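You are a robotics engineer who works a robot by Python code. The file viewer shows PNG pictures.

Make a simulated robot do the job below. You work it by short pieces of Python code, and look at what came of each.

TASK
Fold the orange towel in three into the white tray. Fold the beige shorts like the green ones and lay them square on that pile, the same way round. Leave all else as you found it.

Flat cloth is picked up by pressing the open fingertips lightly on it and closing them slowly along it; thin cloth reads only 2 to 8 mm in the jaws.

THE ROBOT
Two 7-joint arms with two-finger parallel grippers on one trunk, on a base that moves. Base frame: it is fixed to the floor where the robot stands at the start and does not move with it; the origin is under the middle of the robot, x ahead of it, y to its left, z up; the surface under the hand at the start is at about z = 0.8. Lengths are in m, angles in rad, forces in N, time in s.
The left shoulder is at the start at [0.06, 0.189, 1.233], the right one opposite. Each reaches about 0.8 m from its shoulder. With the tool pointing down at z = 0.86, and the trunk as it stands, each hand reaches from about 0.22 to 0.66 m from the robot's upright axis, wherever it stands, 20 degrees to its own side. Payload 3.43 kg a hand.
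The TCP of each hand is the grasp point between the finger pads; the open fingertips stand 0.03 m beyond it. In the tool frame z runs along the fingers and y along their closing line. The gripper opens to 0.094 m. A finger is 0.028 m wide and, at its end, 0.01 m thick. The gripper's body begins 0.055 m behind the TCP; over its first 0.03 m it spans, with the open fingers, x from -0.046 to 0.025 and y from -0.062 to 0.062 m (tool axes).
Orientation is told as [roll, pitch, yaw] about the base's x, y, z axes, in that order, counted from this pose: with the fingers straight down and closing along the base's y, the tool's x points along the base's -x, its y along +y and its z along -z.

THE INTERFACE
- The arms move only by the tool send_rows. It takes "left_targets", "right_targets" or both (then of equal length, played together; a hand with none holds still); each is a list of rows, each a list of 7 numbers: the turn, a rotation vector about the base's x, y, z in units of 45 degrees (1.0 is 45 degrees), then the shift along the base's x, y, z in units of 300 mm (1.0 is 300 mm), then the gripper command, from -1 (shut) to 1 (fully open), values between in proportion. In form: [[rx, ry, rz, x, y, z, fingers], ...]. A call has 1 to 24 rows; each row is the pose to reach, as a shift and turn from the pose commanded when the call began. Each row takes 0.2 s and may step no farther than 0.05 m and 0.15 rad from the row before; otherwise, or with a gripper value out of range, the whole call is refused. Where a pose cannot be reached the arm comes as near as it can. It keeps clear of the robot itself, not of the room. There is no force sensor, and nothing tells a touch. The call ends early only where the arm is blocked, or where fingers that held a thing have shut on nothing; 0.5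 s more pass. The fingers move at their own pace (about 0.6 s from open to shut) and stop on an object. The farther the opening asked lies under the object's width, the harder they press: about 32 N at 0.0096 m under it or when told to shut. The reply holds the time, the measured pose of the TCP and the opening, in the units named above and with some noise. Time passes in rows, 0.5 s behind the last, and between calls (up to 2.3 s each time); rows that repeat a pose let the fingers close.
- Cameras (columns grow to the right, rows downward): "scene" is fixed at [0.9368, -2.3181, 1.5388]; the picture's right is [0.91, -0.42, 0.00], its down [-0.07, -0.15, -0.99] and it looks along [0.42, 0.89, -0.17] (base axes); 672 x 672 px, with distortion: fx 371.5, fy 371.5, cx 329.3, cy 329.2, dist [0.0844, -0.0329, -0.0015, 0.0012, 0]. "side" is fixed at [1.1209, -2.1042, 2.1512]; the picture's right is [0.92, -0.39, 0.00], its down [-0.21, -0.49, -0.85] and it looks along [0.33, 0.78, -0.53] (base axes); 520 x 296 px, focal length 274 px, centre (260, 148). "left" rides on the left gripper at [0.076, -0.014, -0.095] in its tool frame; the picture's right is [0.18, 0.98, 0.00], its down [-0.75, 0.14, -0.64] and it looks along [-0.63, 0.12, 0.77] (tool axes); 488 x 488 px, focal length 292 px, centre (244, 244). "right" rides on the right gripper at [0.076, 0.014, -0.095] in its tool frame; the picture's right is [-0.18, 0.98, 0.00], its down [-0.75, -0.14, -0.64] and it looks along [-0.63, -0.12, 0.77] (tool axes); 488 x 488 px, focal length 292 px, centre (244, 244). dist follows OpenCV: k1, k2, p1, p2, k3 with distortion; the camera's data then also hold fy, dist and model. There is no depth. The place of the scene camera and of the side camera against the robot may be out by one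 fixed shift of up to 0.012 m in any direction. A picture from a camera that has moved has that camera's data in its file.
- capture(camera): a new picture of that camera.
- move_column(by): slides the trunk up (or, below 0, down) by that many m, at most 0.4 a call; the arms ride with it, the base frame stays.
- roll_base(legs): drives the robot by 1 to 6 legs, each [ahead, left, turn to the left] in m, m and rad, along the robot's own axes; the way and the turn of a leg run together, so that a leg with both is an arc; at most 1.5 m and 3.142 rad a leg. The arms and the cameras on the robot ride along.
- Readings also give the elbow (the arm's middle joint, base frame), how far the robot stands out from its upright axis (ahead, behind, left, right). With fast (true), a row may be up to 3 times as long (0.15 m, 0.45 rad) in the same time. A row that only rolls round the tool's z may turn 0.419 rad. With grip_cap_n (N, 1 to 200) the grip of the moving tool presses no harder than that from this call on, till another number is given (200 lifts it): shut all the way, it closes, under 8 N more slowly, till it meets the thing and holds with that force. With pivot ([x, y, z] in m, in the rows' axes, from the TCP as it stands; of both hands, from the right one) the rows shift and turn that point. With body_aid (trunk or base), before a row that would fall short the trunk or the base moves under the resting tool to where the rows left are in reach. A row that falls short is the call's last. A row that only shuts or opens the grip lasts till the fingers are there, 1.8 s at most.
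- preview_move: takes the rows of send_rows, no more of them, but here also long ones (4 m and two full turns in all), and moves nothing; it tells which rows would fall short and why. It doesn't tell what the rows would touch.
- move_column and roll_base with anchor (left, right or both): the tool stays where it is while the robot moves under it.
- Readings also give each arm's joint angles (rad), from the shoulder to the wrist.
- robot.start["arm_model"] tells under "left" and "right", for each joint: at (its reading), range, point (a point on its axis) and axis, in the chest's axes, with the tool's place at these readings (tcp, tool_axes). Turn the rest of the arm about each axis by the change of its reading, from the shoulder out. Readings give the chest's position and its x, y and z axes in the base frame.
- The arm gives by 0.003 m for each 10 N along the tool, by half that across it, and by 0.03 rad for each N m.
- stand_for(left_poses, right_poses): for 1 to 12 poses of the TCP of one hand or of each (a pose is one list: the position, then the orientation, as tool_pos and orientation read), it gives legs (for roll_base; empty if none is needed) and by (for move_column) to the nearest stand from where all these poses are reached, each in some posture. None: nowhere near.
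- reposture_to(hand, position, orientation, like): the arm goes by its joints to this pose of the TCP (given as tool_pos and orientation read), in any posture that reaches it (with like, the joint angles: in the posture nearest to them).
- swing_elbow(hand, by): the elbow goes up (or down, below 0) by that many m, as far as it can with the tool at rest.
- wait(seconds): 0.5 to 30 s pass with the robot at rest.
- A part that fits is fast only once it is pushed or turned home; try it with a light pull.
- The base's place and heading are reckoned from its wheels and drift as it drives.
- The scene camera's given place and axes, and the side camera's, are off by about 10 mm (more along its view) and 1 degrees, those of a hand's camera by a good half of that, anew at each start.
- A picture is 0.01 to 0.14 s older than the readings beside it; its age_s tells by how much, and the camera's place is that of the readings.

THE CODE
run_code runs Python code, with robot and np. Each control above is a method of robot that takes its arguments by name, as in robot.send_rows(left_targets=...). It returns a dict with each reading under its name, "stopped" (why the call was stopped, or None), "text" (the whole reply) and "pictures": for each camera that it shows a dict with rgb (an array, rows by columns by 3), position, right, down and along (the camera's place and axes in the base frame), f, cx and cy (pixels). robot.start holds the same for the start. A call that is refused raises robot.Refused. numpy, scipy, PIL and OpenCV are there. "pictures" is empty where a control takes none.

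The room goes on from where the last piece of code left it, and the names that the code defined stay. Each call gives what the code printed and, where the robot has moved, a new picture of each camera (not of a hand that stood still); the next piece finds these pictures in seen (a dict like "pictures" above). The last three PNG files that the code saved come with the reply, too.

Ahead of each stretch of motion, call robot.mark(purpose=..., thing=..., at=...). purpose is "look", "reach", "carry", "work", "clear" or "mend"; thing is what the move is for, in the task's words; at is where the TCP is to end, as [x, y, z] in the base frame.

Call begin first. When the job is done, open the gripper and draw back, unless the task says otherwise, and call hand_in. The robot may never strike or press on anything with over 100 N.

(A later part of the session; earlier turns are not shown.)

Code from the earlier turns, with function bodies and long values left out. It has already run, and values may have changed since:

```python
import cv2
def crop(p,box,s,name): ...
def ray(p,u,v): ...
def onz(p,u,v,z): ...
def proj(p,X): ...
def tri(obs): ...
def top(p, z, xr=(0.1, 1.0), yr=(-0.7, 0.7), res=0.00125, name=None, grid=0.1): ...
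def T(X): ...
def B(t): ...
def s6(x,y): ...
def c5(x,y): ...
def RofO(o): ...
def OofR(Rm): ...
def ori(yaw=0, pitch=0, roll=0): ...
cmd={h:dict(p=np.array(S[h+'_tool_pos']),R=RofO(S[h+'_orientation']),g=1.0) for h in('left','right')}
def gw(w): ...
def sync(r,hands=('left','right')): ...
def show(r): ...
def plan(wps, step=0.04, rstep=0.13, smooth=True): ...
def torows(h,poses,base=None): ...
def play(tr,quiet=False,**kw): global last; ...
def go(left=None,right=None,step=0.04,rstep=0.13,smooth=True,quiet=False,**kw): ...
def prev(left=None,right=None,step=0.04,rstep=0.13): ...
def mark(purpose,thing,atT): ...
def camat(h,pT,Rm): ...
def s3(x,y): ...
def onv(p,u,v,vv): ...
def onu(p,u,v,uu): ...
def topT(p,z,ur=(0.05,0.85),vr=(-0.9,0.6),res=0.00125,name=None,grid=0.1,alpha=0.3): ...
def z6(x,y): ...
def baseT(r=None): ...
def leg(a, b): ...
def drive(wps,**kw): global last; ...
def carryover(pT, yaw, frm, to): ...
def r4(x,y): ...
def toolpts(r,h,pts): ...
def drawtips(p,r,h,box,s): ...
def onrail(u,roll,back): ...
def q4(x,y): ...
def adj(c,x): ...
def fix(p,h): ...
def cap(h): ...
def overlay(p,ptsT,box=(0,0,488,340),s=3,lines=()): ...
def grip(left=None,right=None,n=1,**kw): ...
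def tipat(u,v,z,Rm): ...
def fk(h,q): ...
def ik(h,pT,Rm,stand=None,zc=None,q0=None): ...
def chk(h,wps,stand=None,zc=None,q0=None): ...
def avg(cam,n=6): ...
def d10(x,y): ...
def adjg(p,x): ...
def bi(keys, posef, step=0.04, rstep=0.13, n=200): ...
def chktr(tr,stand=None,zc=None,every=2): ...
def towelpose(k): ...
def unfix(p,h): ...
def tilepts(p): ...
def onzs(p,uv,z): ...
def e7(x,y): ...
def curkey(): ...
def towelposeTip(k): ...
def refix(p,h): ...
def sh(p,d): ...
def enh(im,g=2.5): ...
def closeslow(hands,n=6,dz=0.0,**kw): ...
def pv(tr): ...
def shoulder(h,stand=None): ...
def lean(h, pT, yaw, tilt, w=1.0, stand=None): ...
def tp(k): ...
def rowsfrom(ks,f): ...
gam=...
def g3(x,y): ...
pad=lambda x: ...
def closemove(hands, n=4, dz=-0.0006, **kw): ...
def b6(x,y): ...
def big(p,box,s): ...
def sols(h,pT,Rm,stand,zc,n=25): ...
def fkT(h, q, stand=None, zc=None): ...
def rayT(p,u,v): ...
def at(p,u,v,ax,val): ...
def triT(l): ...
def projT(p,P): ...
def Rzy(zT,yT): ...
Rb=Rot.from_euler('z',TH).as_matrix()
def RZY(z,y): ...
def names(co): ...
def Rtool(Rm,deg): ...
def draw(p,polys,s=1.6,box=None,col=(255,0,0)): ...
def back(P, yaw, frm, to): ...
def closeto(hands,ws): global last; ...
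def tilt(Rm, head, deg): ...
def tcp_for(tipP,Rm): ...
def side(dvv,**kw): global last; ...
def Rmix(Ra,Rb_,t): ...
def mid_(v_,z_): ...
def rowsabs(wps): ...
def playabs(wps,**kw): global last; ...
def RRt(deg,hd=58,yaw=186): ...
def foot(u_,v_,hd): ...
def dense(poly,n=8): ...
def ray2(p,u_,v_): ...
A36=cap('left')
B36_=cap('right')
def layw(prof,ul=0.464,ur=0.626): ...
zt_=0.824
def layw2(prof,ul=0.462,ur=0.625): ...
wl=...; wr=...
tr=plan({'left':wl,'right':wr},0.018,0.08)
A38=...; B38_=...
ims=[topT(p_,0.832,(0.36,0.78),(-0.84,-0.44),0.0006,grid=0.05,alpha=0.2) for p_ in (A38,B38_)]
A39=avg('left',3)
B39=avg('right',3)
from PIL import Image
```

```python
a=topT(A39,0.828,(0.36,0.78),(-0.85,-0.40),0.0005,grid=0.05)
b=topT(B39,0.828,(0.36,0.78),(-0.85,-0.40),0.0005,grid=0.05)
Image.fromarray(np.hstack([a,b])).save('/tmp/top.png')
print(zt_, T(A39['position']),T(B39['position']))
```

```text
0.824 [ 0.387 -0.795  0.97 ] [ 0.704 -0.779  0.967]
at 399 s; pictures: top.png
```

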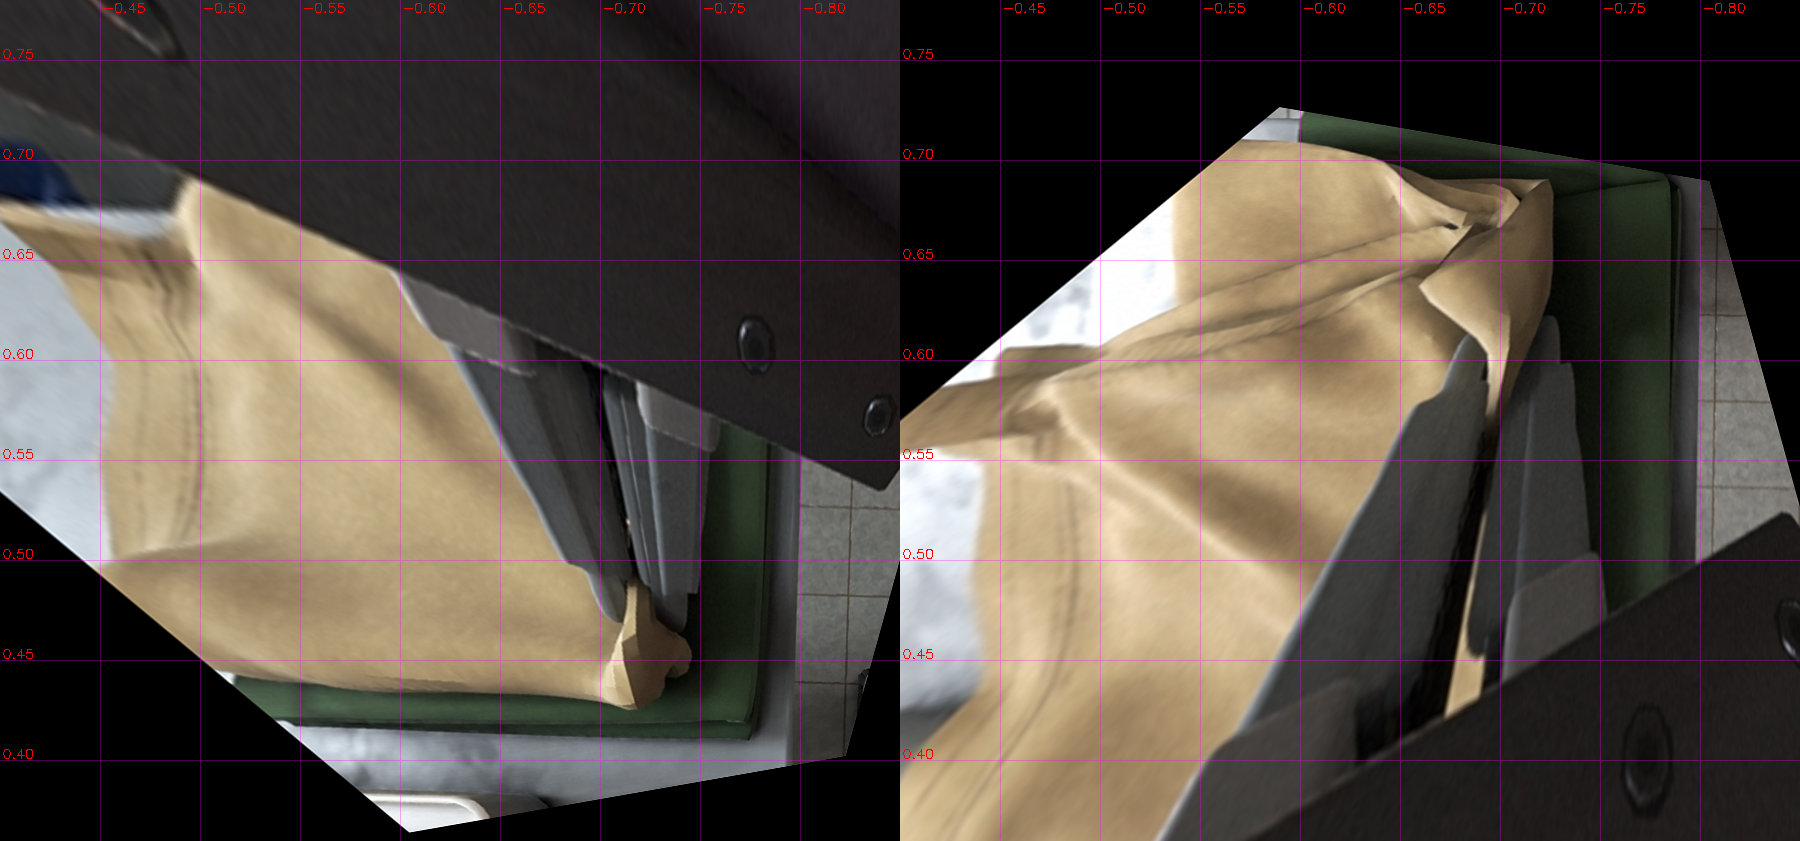

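```python
wl,wr=layw2([(-0.752,0.030,30,-0.001),(-0.768,0.024,40,-0.004)])
tr=plan({'left':wl,'right':wr},step=0.012,rstep=0.09)
ok=pv(tr)
print(wl[-1][0],wr[-1][0])
if ok:
    mark('carry','beige shorts',wl[-1][0])
    play(tr)
    A40=avg('left',3); B40=avg('right',3)
    Image.fromarray(np.hstack([A40['rgb'],B40['rgb']]).astype(np.uint8)).resize((1952,976),Image.LANCZOS).save('/tmp/now.png')
    a=topT(A40,0.83,(0.36,0.78),(-0.85,-0.40),0.0005,grid=0.05)
    b=topT(B40,0.83,(0.36,0.78),(-0.85,-0.40),0.0005,grid=0.05)
    Image.fromarray(np.hstack([a,b])).save('/tmp/top.png')
```

```text
4 every row is in reach
[ 0.458 -0.787  0.871] [ 0.621 -0.772  0.869]
t 400.2 stopped None
left T [ 0.459 -0.787  0.872] cmd [ 0.458 -0.787  0.871] o [39.9 -0.3  0.1] w 0.0067 q [-0.344, 0.042, 1.674, 1.145, -2.615, 0.443, 1.36]
right T [ 0.621 -0.772  0.871] cmd [ 0.621 -0.772  0.869] o [ -40.6   -0.2 -180.1] w 0.009 q [-0.44, 0.117, 1.667, 1.002, -2.388, 0.412, 1.203]
at 400 s; pictures: scene, right, left, side, now.png, top.png
```

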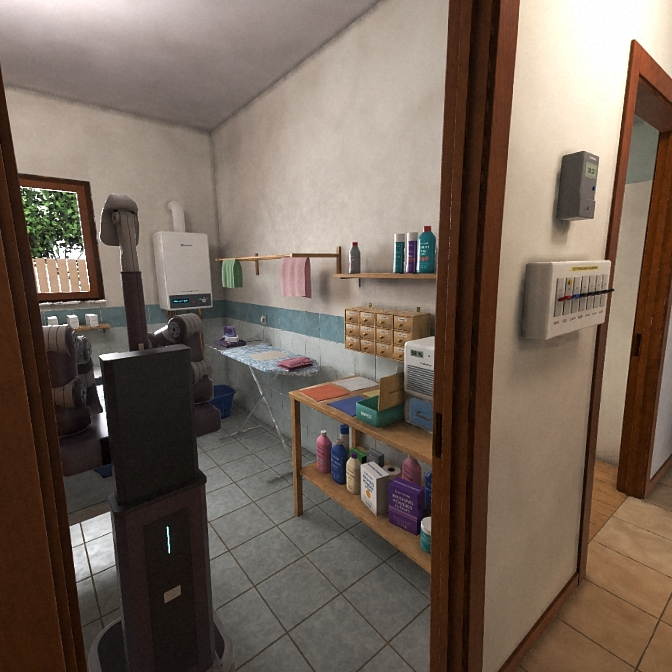

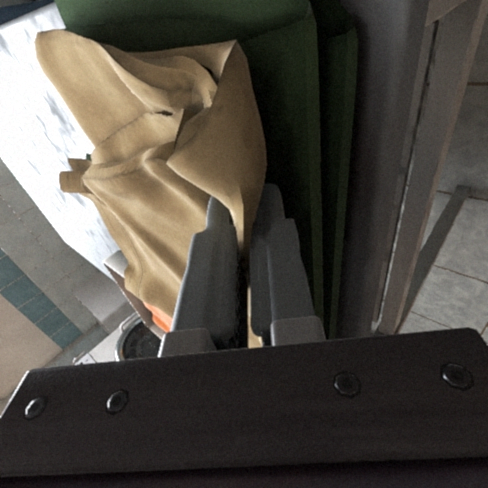

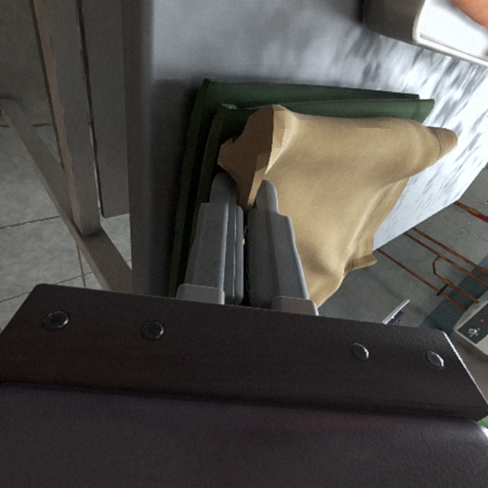

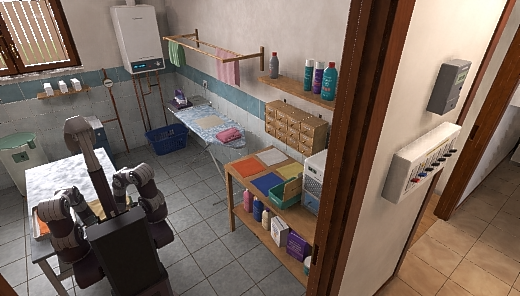

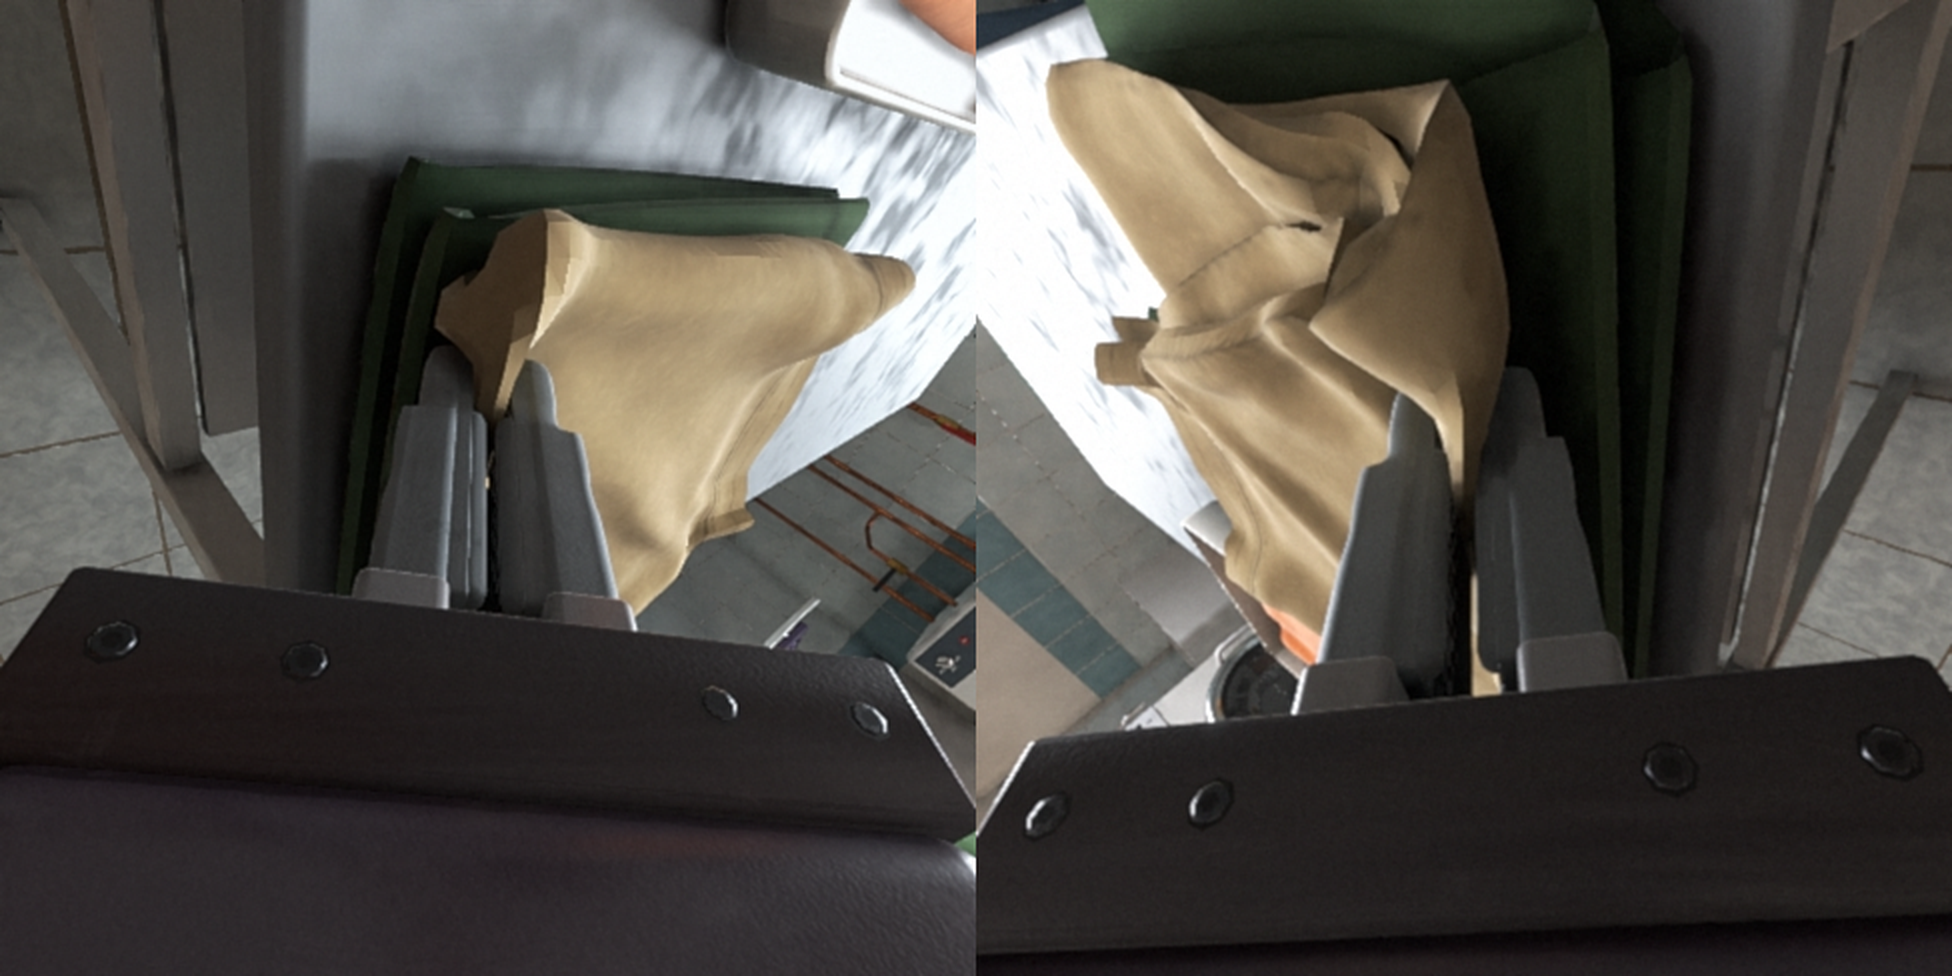

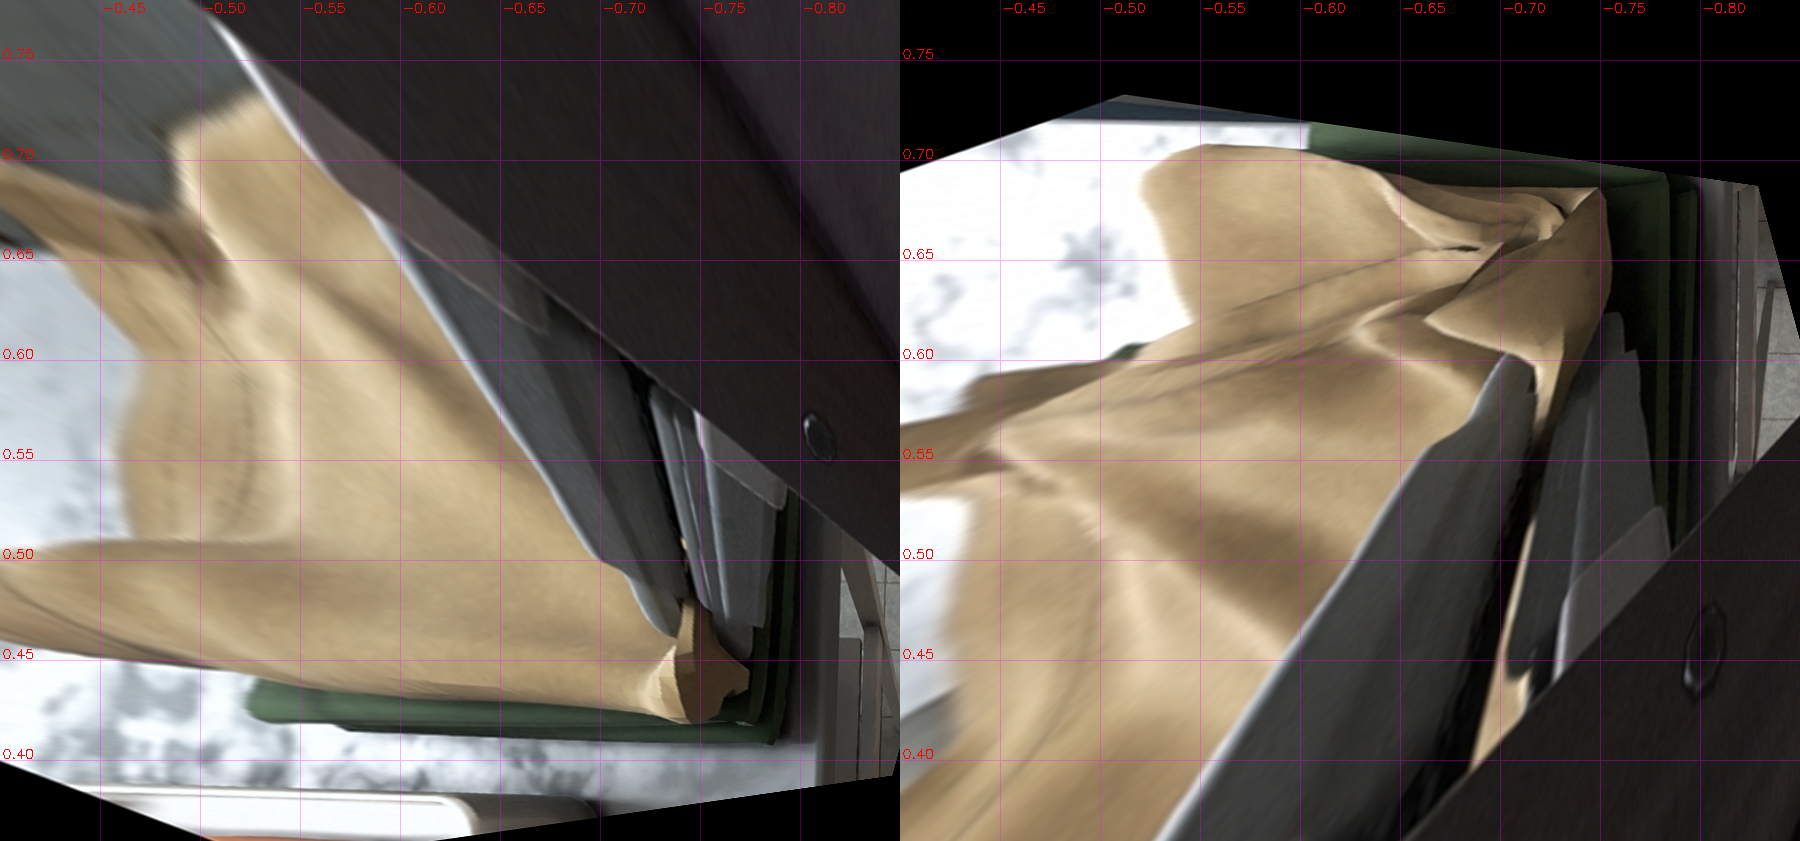

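```python
pl=T(cmd['left']['p']); pr=T(cmd['right']['p'])
RL=cmd['left']['R']; RR=cmd['right']['R']
zl=(Rb.T@RL)[:,2]
g1=gw(0.028)
def seq(p,Rm,yaw,pend):
    return [(p+[0,0,0.003],Rm,g1),(p+[0,0,0.004],Rm,g1),(p+[0,0,0.004],Rm,g1)]
pre={'left':seq(pl,RL,0,None),'right':seq(pr,RR,180,None)}
wl=[(pl+[0,0,0.004]-0.045*zl,RL,gw(0.036)),(np.array([0.455,-0.79,0.96]),tilt(ori(0,0),90,28),gw(0.06)),(np.array([0.45,-0.70,1.0]),tilt(ori(0,0),90,12),gw(0.09))]
wr=[(pr+[0,0,0.004]-0.045*zl,RR,gw(0.036)),(np.array([0.63,-0.78,0.96]),tilt(ori(180,0),90,28),gw(0.06)),(np.array([0.66,-0.70,1.0]),tilt(ori(180,0),90,12),gw(0.09))]
save={h:dict(cmd[h]) for h in cmd}
for h in cmd: cmd[h]=dict(p=B(pre[h][-1][0]),R=pre[h][-1][1],g=g1)
tr2=plan({'left':wl,'right':wr},step=[0.015,0.03,0.035],rstep=0.1)
for h in cmd: cmd[h]=save[h]
tr={h:[(B(p),R_,g) for p,R_,g in pre[h]]+tr2[h] for h in pre}
ok=pv(tr)
if ok:
    mark('clear','beige shorts',wl[-1][0])
    play(tr)
    A41=avg('left',3); B41=avg('right',3)
    Image.fromarray(np.hstack([A41['rgb'],B41['rgb']]).astype(np.uint8)).resize((1952,976),Image.LANCZOS).save('/tmp/now.png')
    a=topT(A41,0.84,(0.36,0.78),(-0.85,-0.40),0.0005,grid=0.05)
    b=topT(B41,0.84,(0.36,0.78),(-0.85,-0.40),0.0005,grid=0.05)
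    Image.fromarray(np.hstack([a,b])).save('/tmp/top.png')
```

```text
11 every row is in reach
t 405.8 stopped None
left T [ 0.45 -0.7   1.  ] cmd [ 0.45 -0.7   1.  ] o [11.9  0.   0.4] w 0.0896 q [-0.19, 0.51, 0.436, 1.456, -0.082, 0.534, -1.306]
right T [ 0.661 -0.699  1.   ] cmd [ 0.66 -0.7   1.  ] o [ -12.3    0.  -179.9] w 0.0896 q [-0.197, 0.857, -0.253, 1.862, -0.091, 0.466, -1.302]
at 406 s; pictures: scene, right, left, side, now.png, top.png
```

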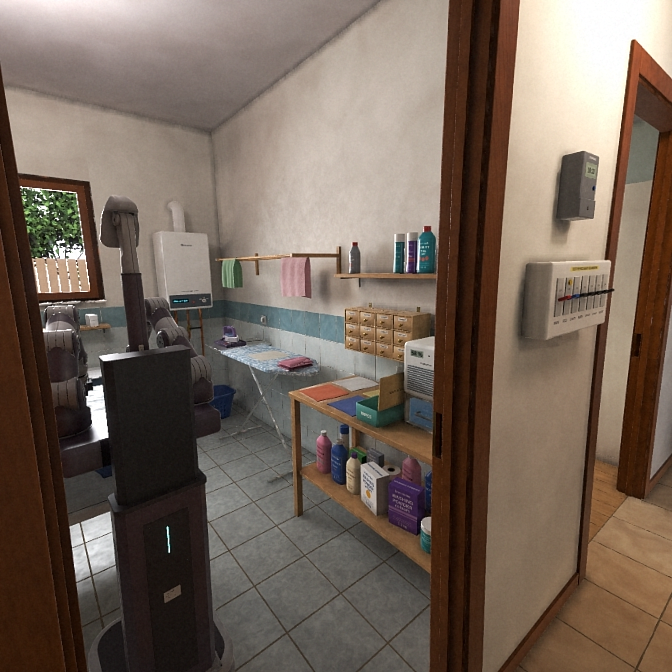

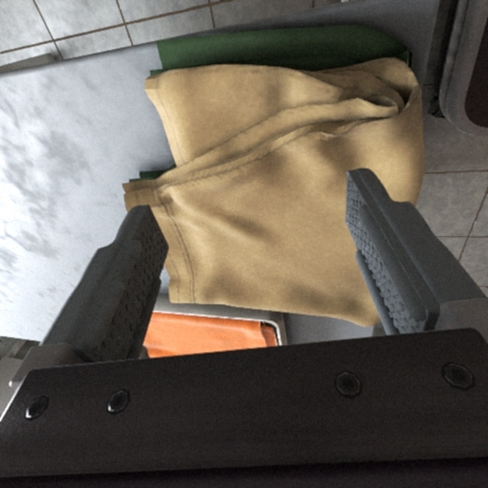

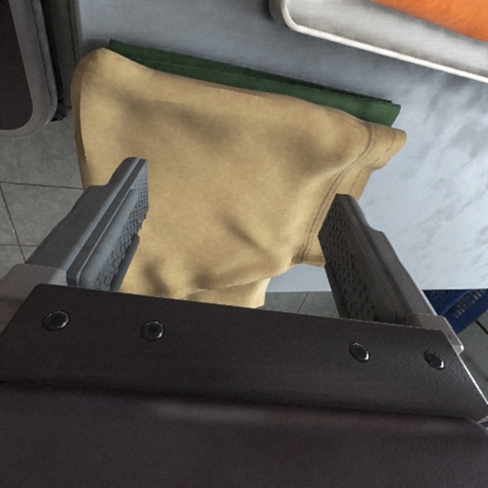

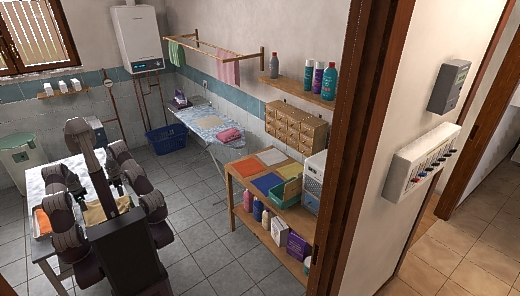

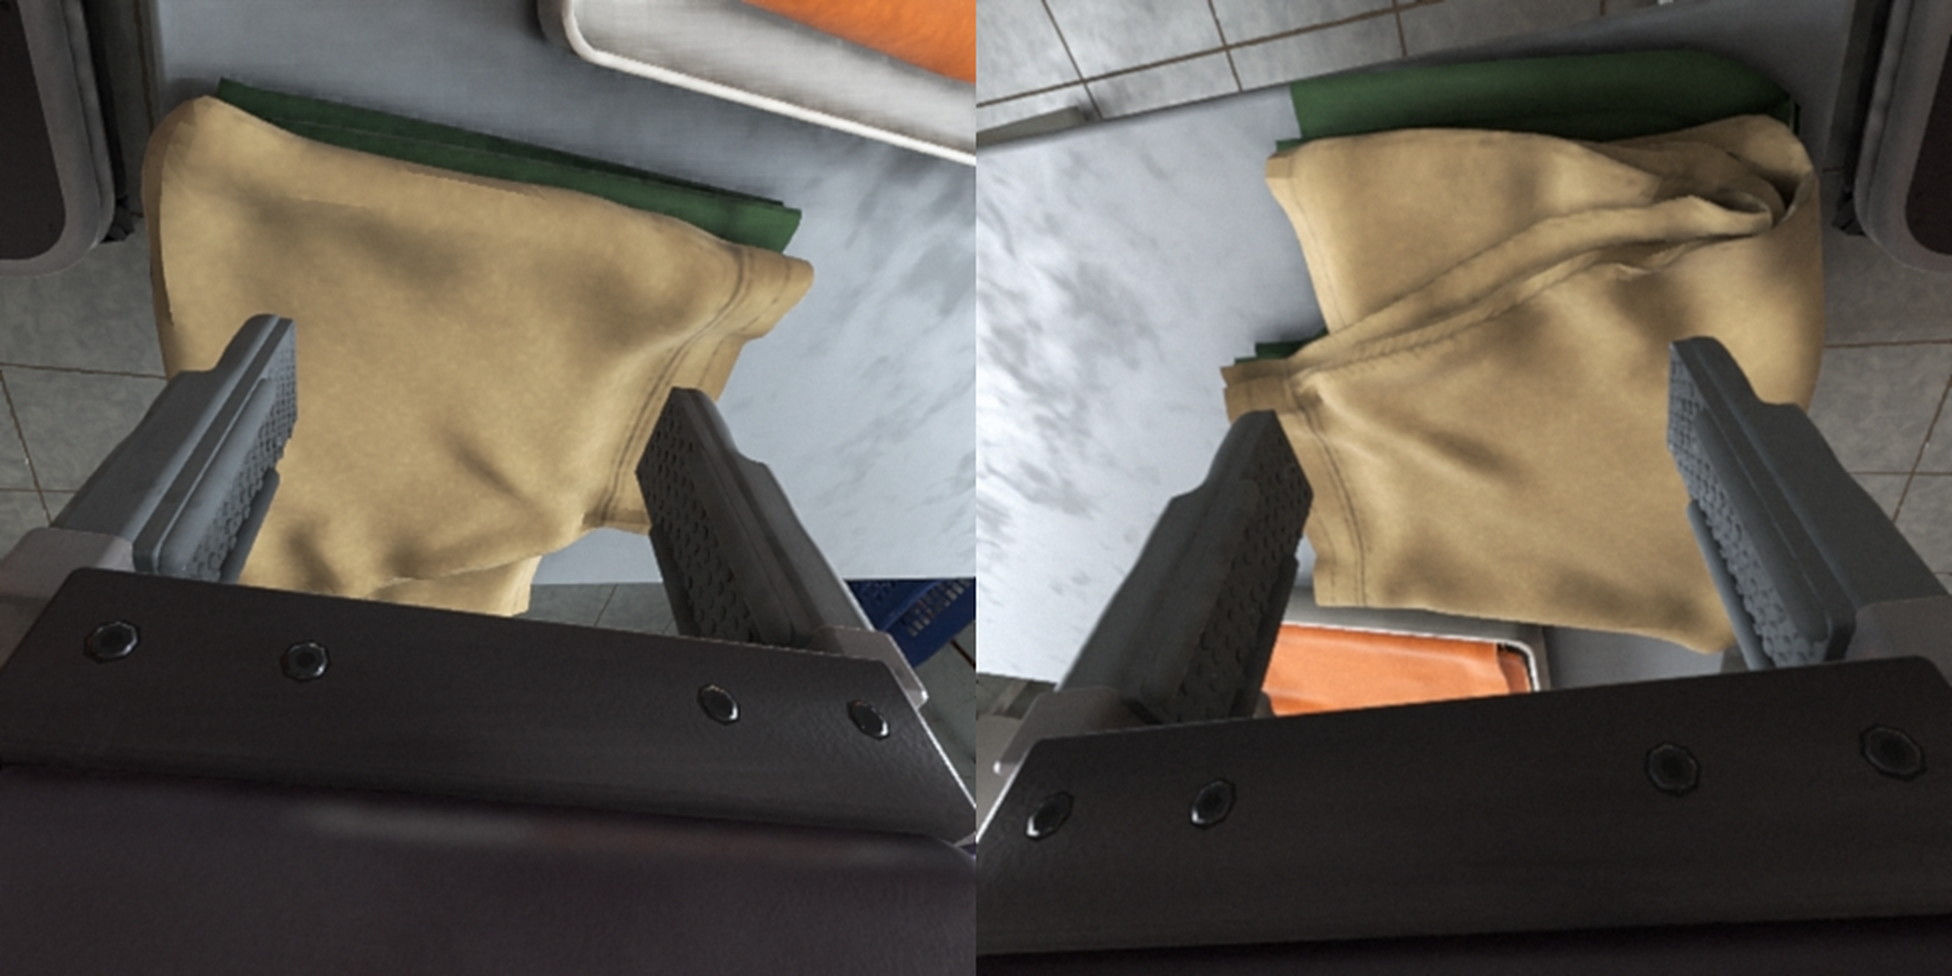

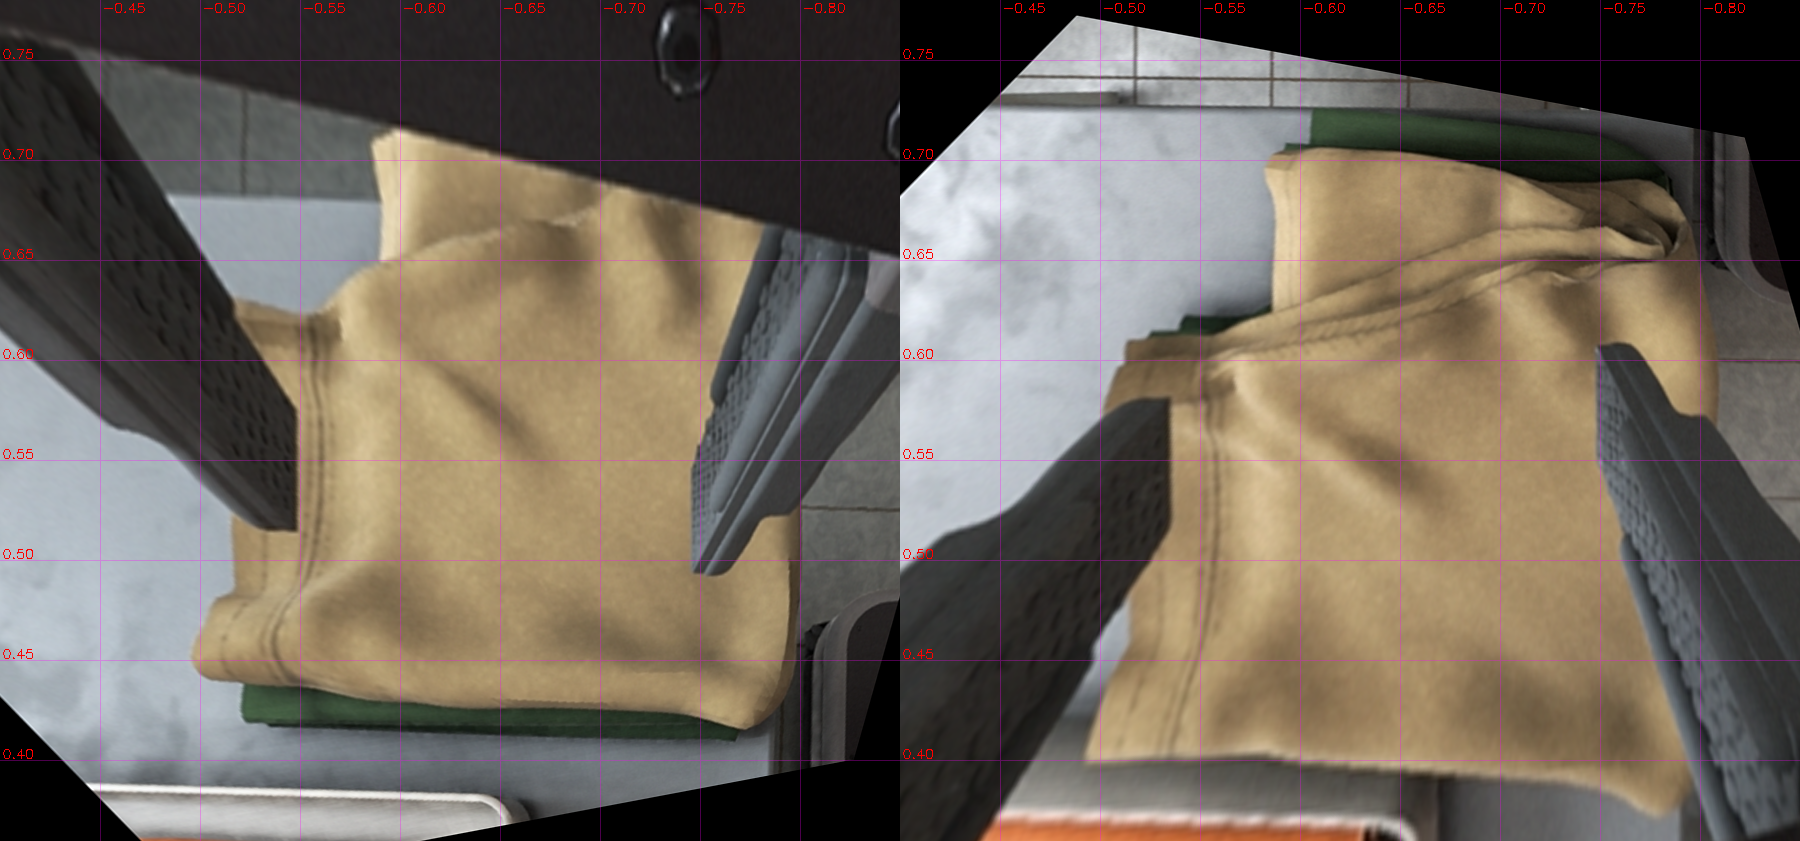

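```python
A42=avg('left',10); B42=avg('right',10)
def crop(p,box,s,g=0.8):
    im=p['rgb'][box[1]:box[3],box[0]:box[2]].astype(float)/255
    im=(im**g*255).astype(np.uint8)
    im=cv2.resize(im,None,fx=s,fy=s,interpolation=cv2.INTER_CUBIC)
    for x in range((box[0]//20+1)*20,box[2],20):
        cv2.line(im,(int((x-box[0]+0.5)*s),0),(int((x-box[0]+0.5)*s),8),(255,0,0),1); cv2.putText(im,str(x),(int((x-box[0])*s)-10,22),0,0.4,(255,0,0),1)
    for y in range((box[1]//20+1)*20,box[3],20):
        cv2.line(im,(0,int((y-box[1]+0.5)*s)),(8,int((y-box[1]+0.5)*s)),(255,0,0),1); cv2.putText(im,str(y),(10,int((y-box[1])*s)+6),0,0.4,(255,0,0),1)
    return im
Image.fromarray(crop(A42,(50,20,430,320),4)).save('/tmp/a.png')
Image.fromarray(crop(B42,(100,10,450,340),4)).save('/tmp/b.png')
print(T(A42['position']),T(B42['position']))
```

```text
[ 0.373 -0.734  1.09 ] [ 0.738 -0.732  1.089]
at 406 s; pictures: a.png, b.png
```

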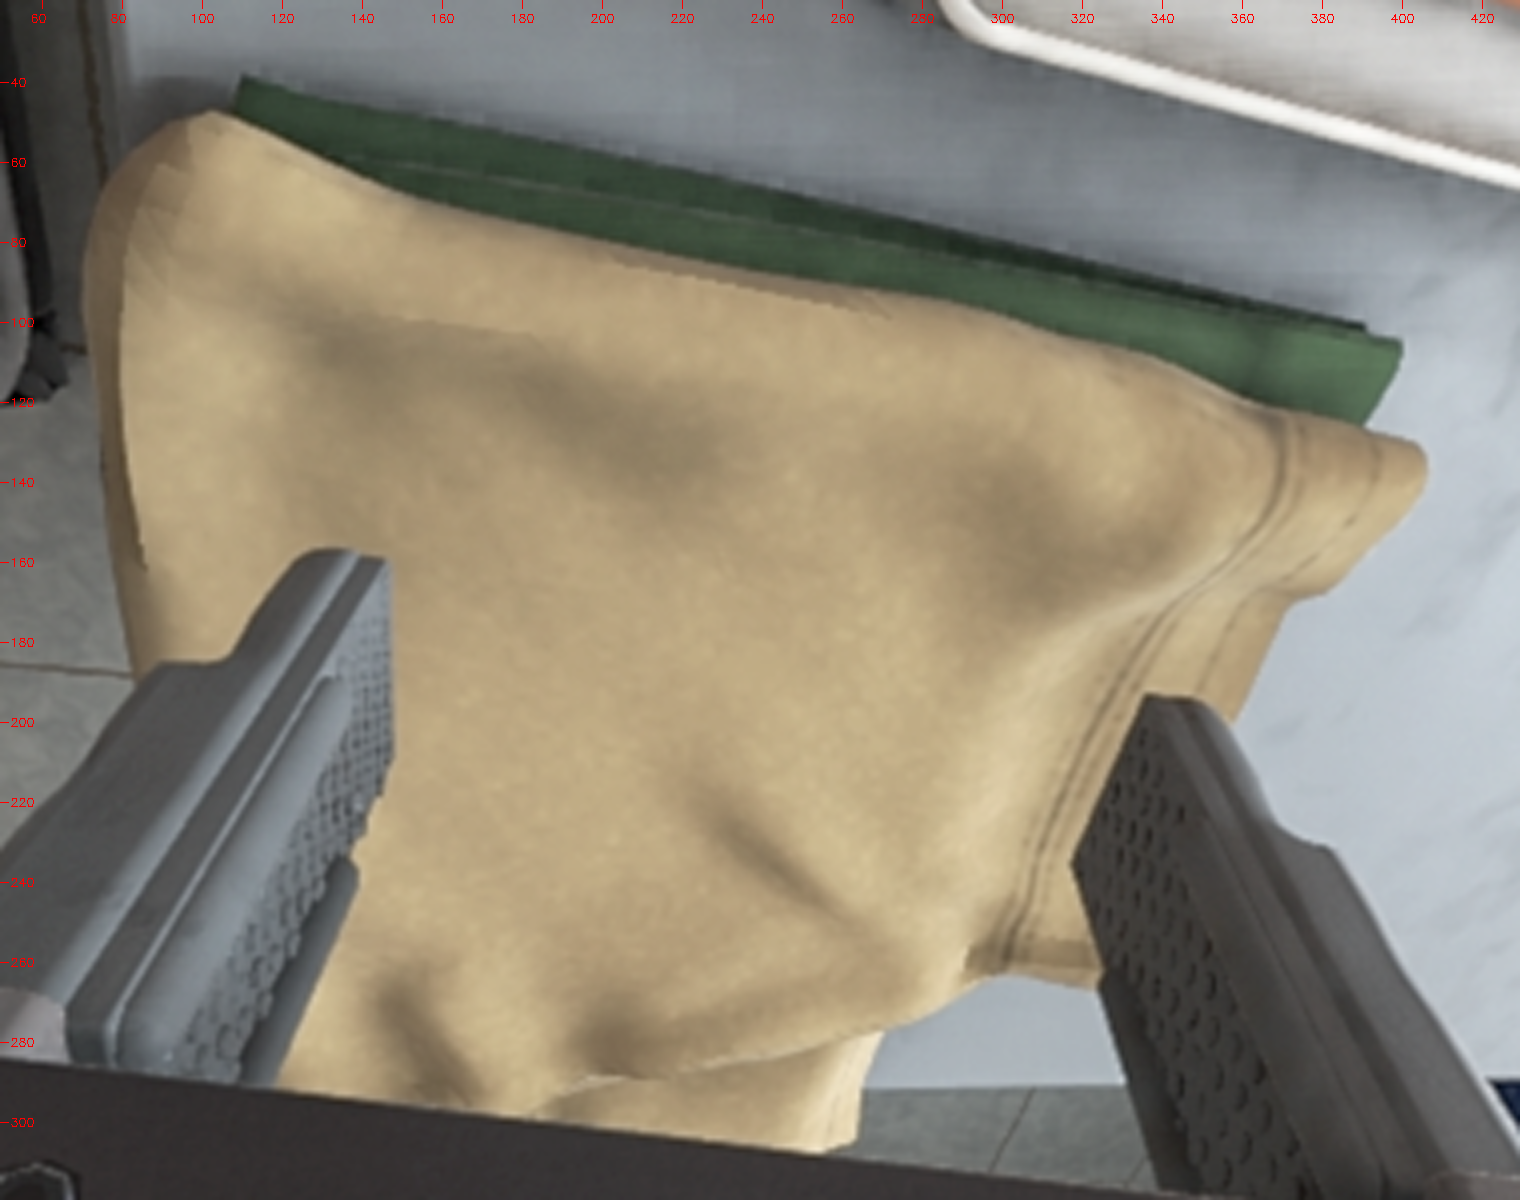

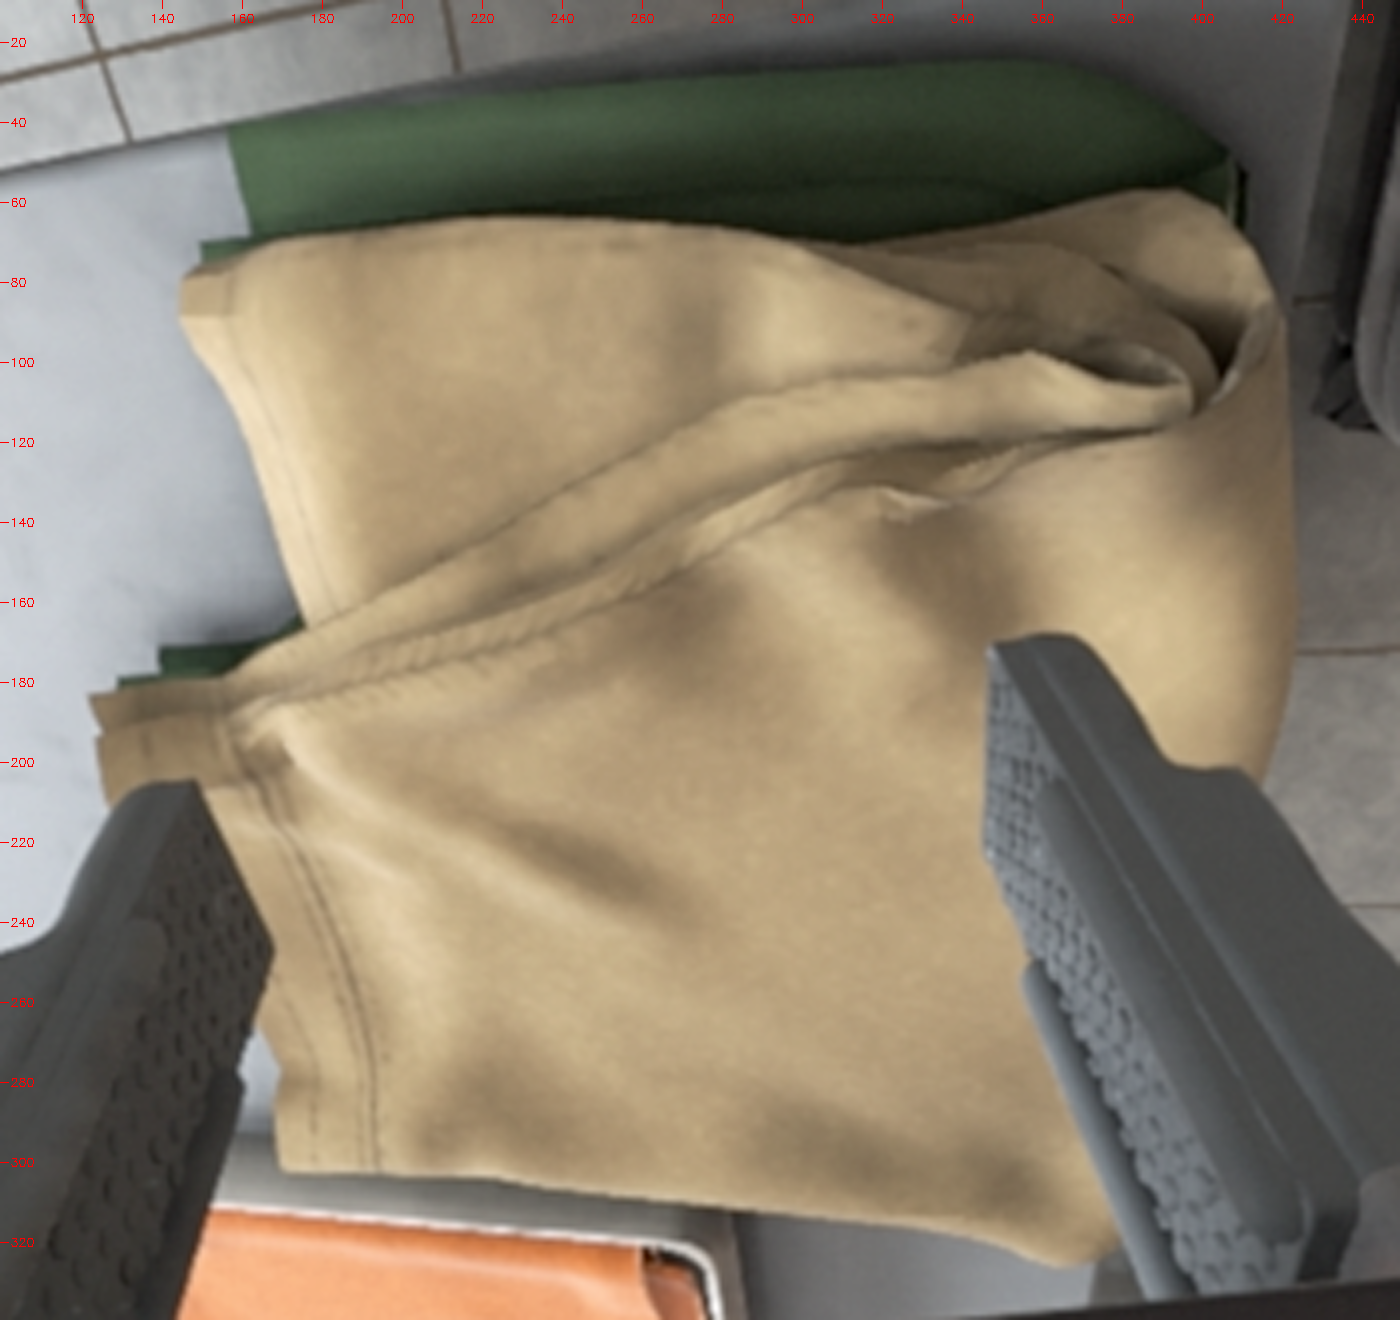

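```python
pairs={'inner waist corner':((405.5,137),(169,302)),
'waistband seam inner':((369,135),(194,302)),
'waistband seam outer':((301,262),(158,198)),
'hem outer':((263,304),(144.5,88)),
'inner fold corner':((102,48),(367,326)),
'dimple':((240,233),(245,226)),
'pocket':((187,294),(322,133)),
'dent2':((152,272),(338,152)),
'dent3':((205,280),(267,166)),
'dent4':((310,150),(225,292)),
'dent5':((205,122),(305,293)),
'dent6':((143,108),(347,303)),
}
for k,(a,b) in pairs.items():
    print(k,triT([(A42,*a),(B42,*b)]))
for nm,p,c,z in [('green top waist inner',A42,(399.5,105),0.817),('green low waist inner',A42,(390,100),0.807),('green low fold inner',A42,(110,38),0.812),
  ('green waist outer top',B42,(129,179),0.817),('green waist outer low',B42,(139,171),0.808),('green hem top',B42,(150,70),0.815),('green hem low',B42,(157,40),0.806),('green fold outer',B42,(407,47),0.83),
  ('beige waist outer low',B42,(122,183),0.825),('beige waist outer top',B42,(123,193),0.835),('beige hem',B42,(145,80),0.825),('beige fold outer',B42,(393,57),0.84),('beige fold mid',B42,(423,160),0.85),('beige fold mid L',A42,(75,130),0.85),('beige side',A42,(220,86),0.845),('beige waist mid',A42,(364,185),0.83)]:
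    print(nm,at(p,c[0],c[1],2,z))
```

```text
inner waist corner (array([ 0.439, -0.52 ,  0.867]), [array([2.8, 1.1]), array([ 1.7, -0.9])])
waistband seam inner (array([ 0.441, -0.559,  0.867]), [array([2.2, 0.8]), array([ 1.4, -0.7])])
waistband seam outer (array([ 0.602, -0.567,  0.86 ]), [array([1.1, 0.5]), array([ 1.4, -0.5])])
hem outer (array([ 0.698, -0.589,  0.848]), [array([1. , 0.4]), array([ 1.9, -0.5])])
inner fold corner (array([ 0.412, -0.773,  0.866]), [array([-7.1, -0.9]), array([-3.5, -0.6])])
dimple (array([ 0.561, -0.651,  0.857]), [array([1.5, 0.4]), array([ 1.6, -0.4])])
pocket (array([ 0.65 , -0.715,  0.863]), [array([-10.9,   0.5]), array([-17. ,   3.3])])
dent2 (array([ 0.628, -0.741,  0.847]), [array([ 1.2, -0. ]), array([ 1.6, -0.1])])
dent3 (array([ 0.628, -0.683,  0.861]), [array([0.4, 0.1]), array([ 0.6, -0.1])])
dent4 (array([ 0.461, -0.607,  0.863]), [array([2.1, 0.7]), array([ 1.5, -0.5])])
dent5 (array([ 0.452, -0.702,  0.853]), [array([-2.3, -0.3]), array([-1.5,  0.1])])
dent6 (array([ 0.446, -0.75 ,  0.859]), [array([-4.7, -0.4]), array([-2.8, -0.2])])
green top waist inner [ 0.423 -0.504  0.817]
green low waist inner [ 0.422 -0.509  0.807]
green low fold inner [ 0.413 -0.771  0.812]
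green waist outer top [ 0.603 -0.506  0.817]
green waist outer low [ 0.608 -0.517  0.808]
green hem top [ 0.706 -0.579  0.815]
green hem low [ 0.725 -0.59   0.806]
green fold outer [ 0.692 -0.784  0.83 ]
beige waist outer low [ 0.603 -0.501  0.825]
beige waist outer top [ 0.595 -0.505  0.835]
beige hem [ 0.7   -0.577  0.825]
beige fold outer [ 0.69  -0.774  0.84 ]
beige fold mid [ 0.617 -0.803  0.85 ]
beige fold mid L [ 0.47  -0.796  0.85 ]
beige side [ 0.426 -0.691  0.845]
beige waist mid [ 0.508 -0.509  0.83 ]
at 406 s; pictures: none, as the robot has not moved
```

```python
from scipy import ndimage as ndi
ur=(0.39,0.74); vr=(-0.83,-0.47); res=0.001
zs=np.arange(0.81,0.895,0.002)
def gray(im): return im.astype(np.float32).mean(2)
sc=[]
for z in zs:
    a=np.log(gray(topT(A42,z,ur,vr,res,grid=0))+5); b=np.log(gray(topT(B42,z,ur,vr,res,grid=0))+5)
    a=ndi.gaussian_filter(a,1.0)-ndi.gaussian_filter(a,7); b=ndi.gaussian_filter(b,1.0)-ndi.gaussian_filter(b,7)
    best=None
    for dv in (-3,-2,-1,0,1,2,3,4):
        bb=np.roll(b,dv,1)
        w=7
        n=ndi.gaussian_filter(a*bb,w)/np.sqrt(ndi.gaussian_filter(a*a,w)*ndi.gaussian_filter(bb*bb,w)+1e-12)
        best=n if best is None else np.maximum(best,n)
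    sc.append(best)
sc=np.array(sc); zi=sc.argmax(0); conf=sc.max(0); H=zs[zi]
col=cv2.applyColorMap(((H-0.81)/0.085*255).astype(np.uint8),cv2.COLORMAP_JET)[...,::-1].copy()
col[conf<0.6]=60
base=topT(B42,0.855,ur,vr,res,grid=0.05)
out=cv2.resize(np.hstack([col,base]),None,fx=2.5,fy=2.5,interpolation=cv2.INTER_NEAREST)
for r in range(20,H.shape[0],30):
    for c in range(20,H.shape[1],30):
        if conf[r,c]>0.6: cv2.putText(out,'%d'%round(H[r,c]*1000),(int(c*2.5)-14,int(r*2.5)+5),0,0.45,(0,0,0),1)
Image.fromarray(out).save('/tmp/h.png')
```

```text
at 406 s; pictures: h.png
```

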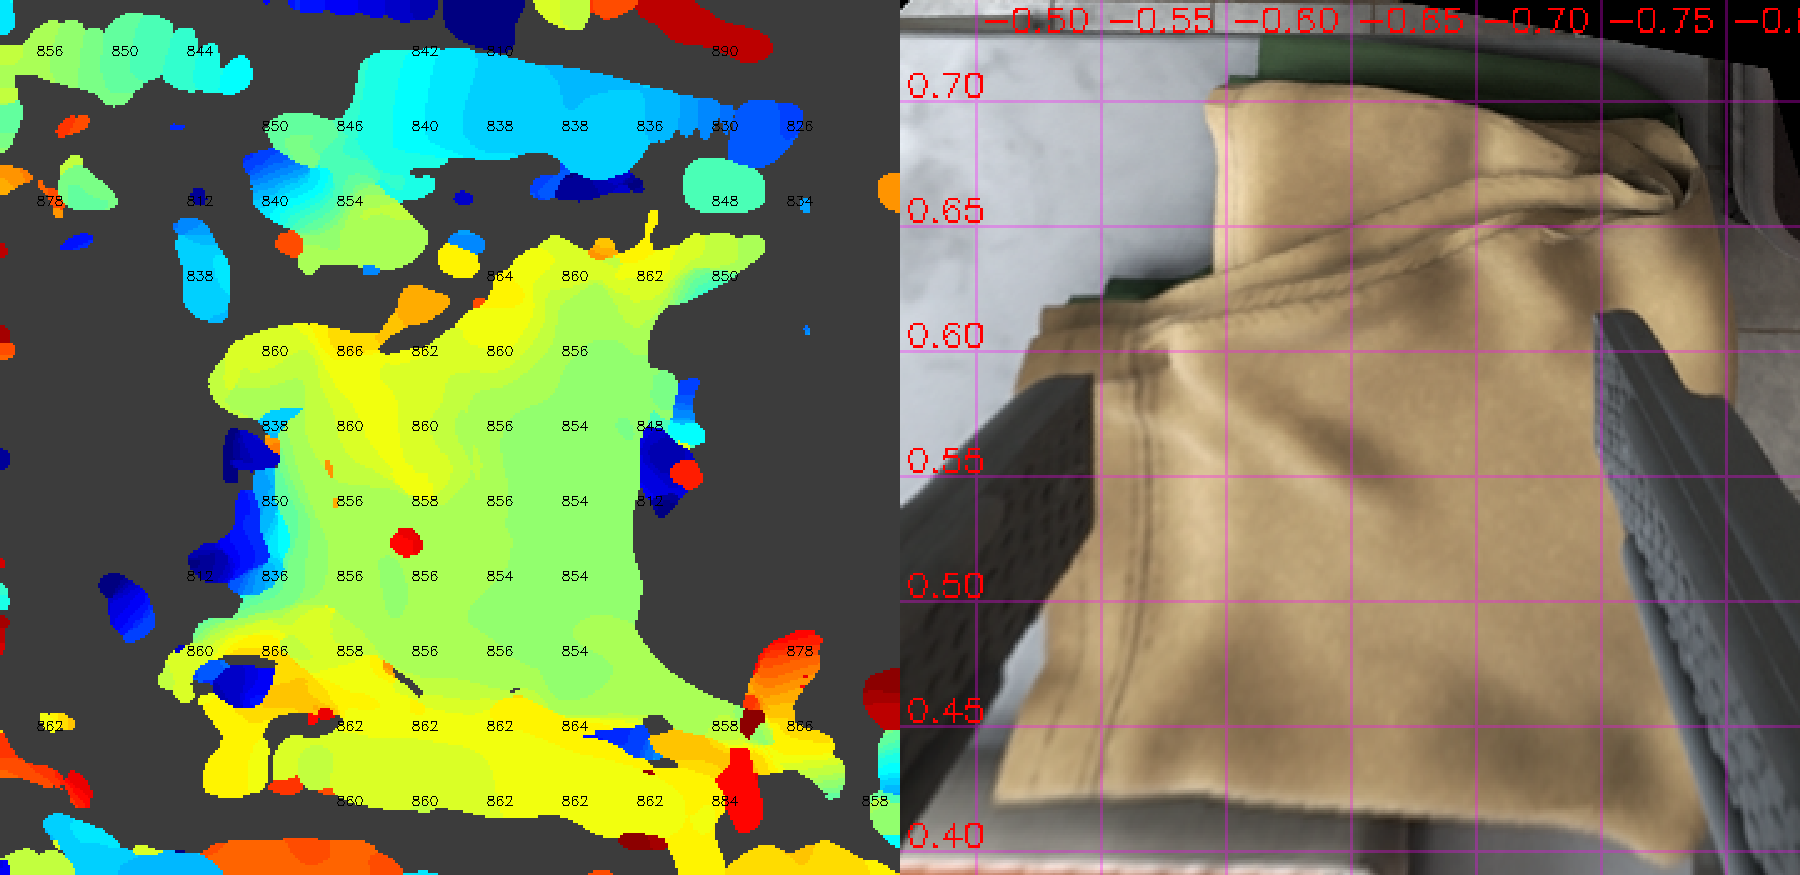

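```python
wl=[(np.array([0.31,-0.80,1.04]),tilt(ori(0,0),90,28),1.0)]
wr=[(np.array([0.76,-0.82,1.04]),tilt(ori(180,0),90,25),1.0)]
tr=plan({'left':wl,'right':wr},step=0.03,rstep=0.1)
ok=pv(tr)
if ok:
    mark('clear','beige shorts',wl[-1][0])
    play(tr)
    A43=avg('left',6); B43=avg('right',6)
    Image.fromarray(np.hstack([A43['rgb'],B43['rgb']]).astype(np.uint8)).resize((1952,976),Image.LANCZOS).save('/tmp/now.png')
```

```text
6 every row is in reach
t 408.4 stopped None
left T [ 0.31  -0.802  1.041] cmd [ 0.31 -0.8   1.04] o [27.8 -0.1  0.2] w 0.0925 q [0.213, -0.26, 1.004, 1.773, 0.585, 0.176, -2.332]
right T [ 0.761 -0.822  1.041] cmd [ 0.76 -0.82  1.04] o [ -25.2    0.2 -179.7] w 0.0925 q [0.058, 0.389, -0.134, 2.522, -0.321, -0.08, -1.311]
at 408 s; pictures: scene, right, left, side, now.png
```

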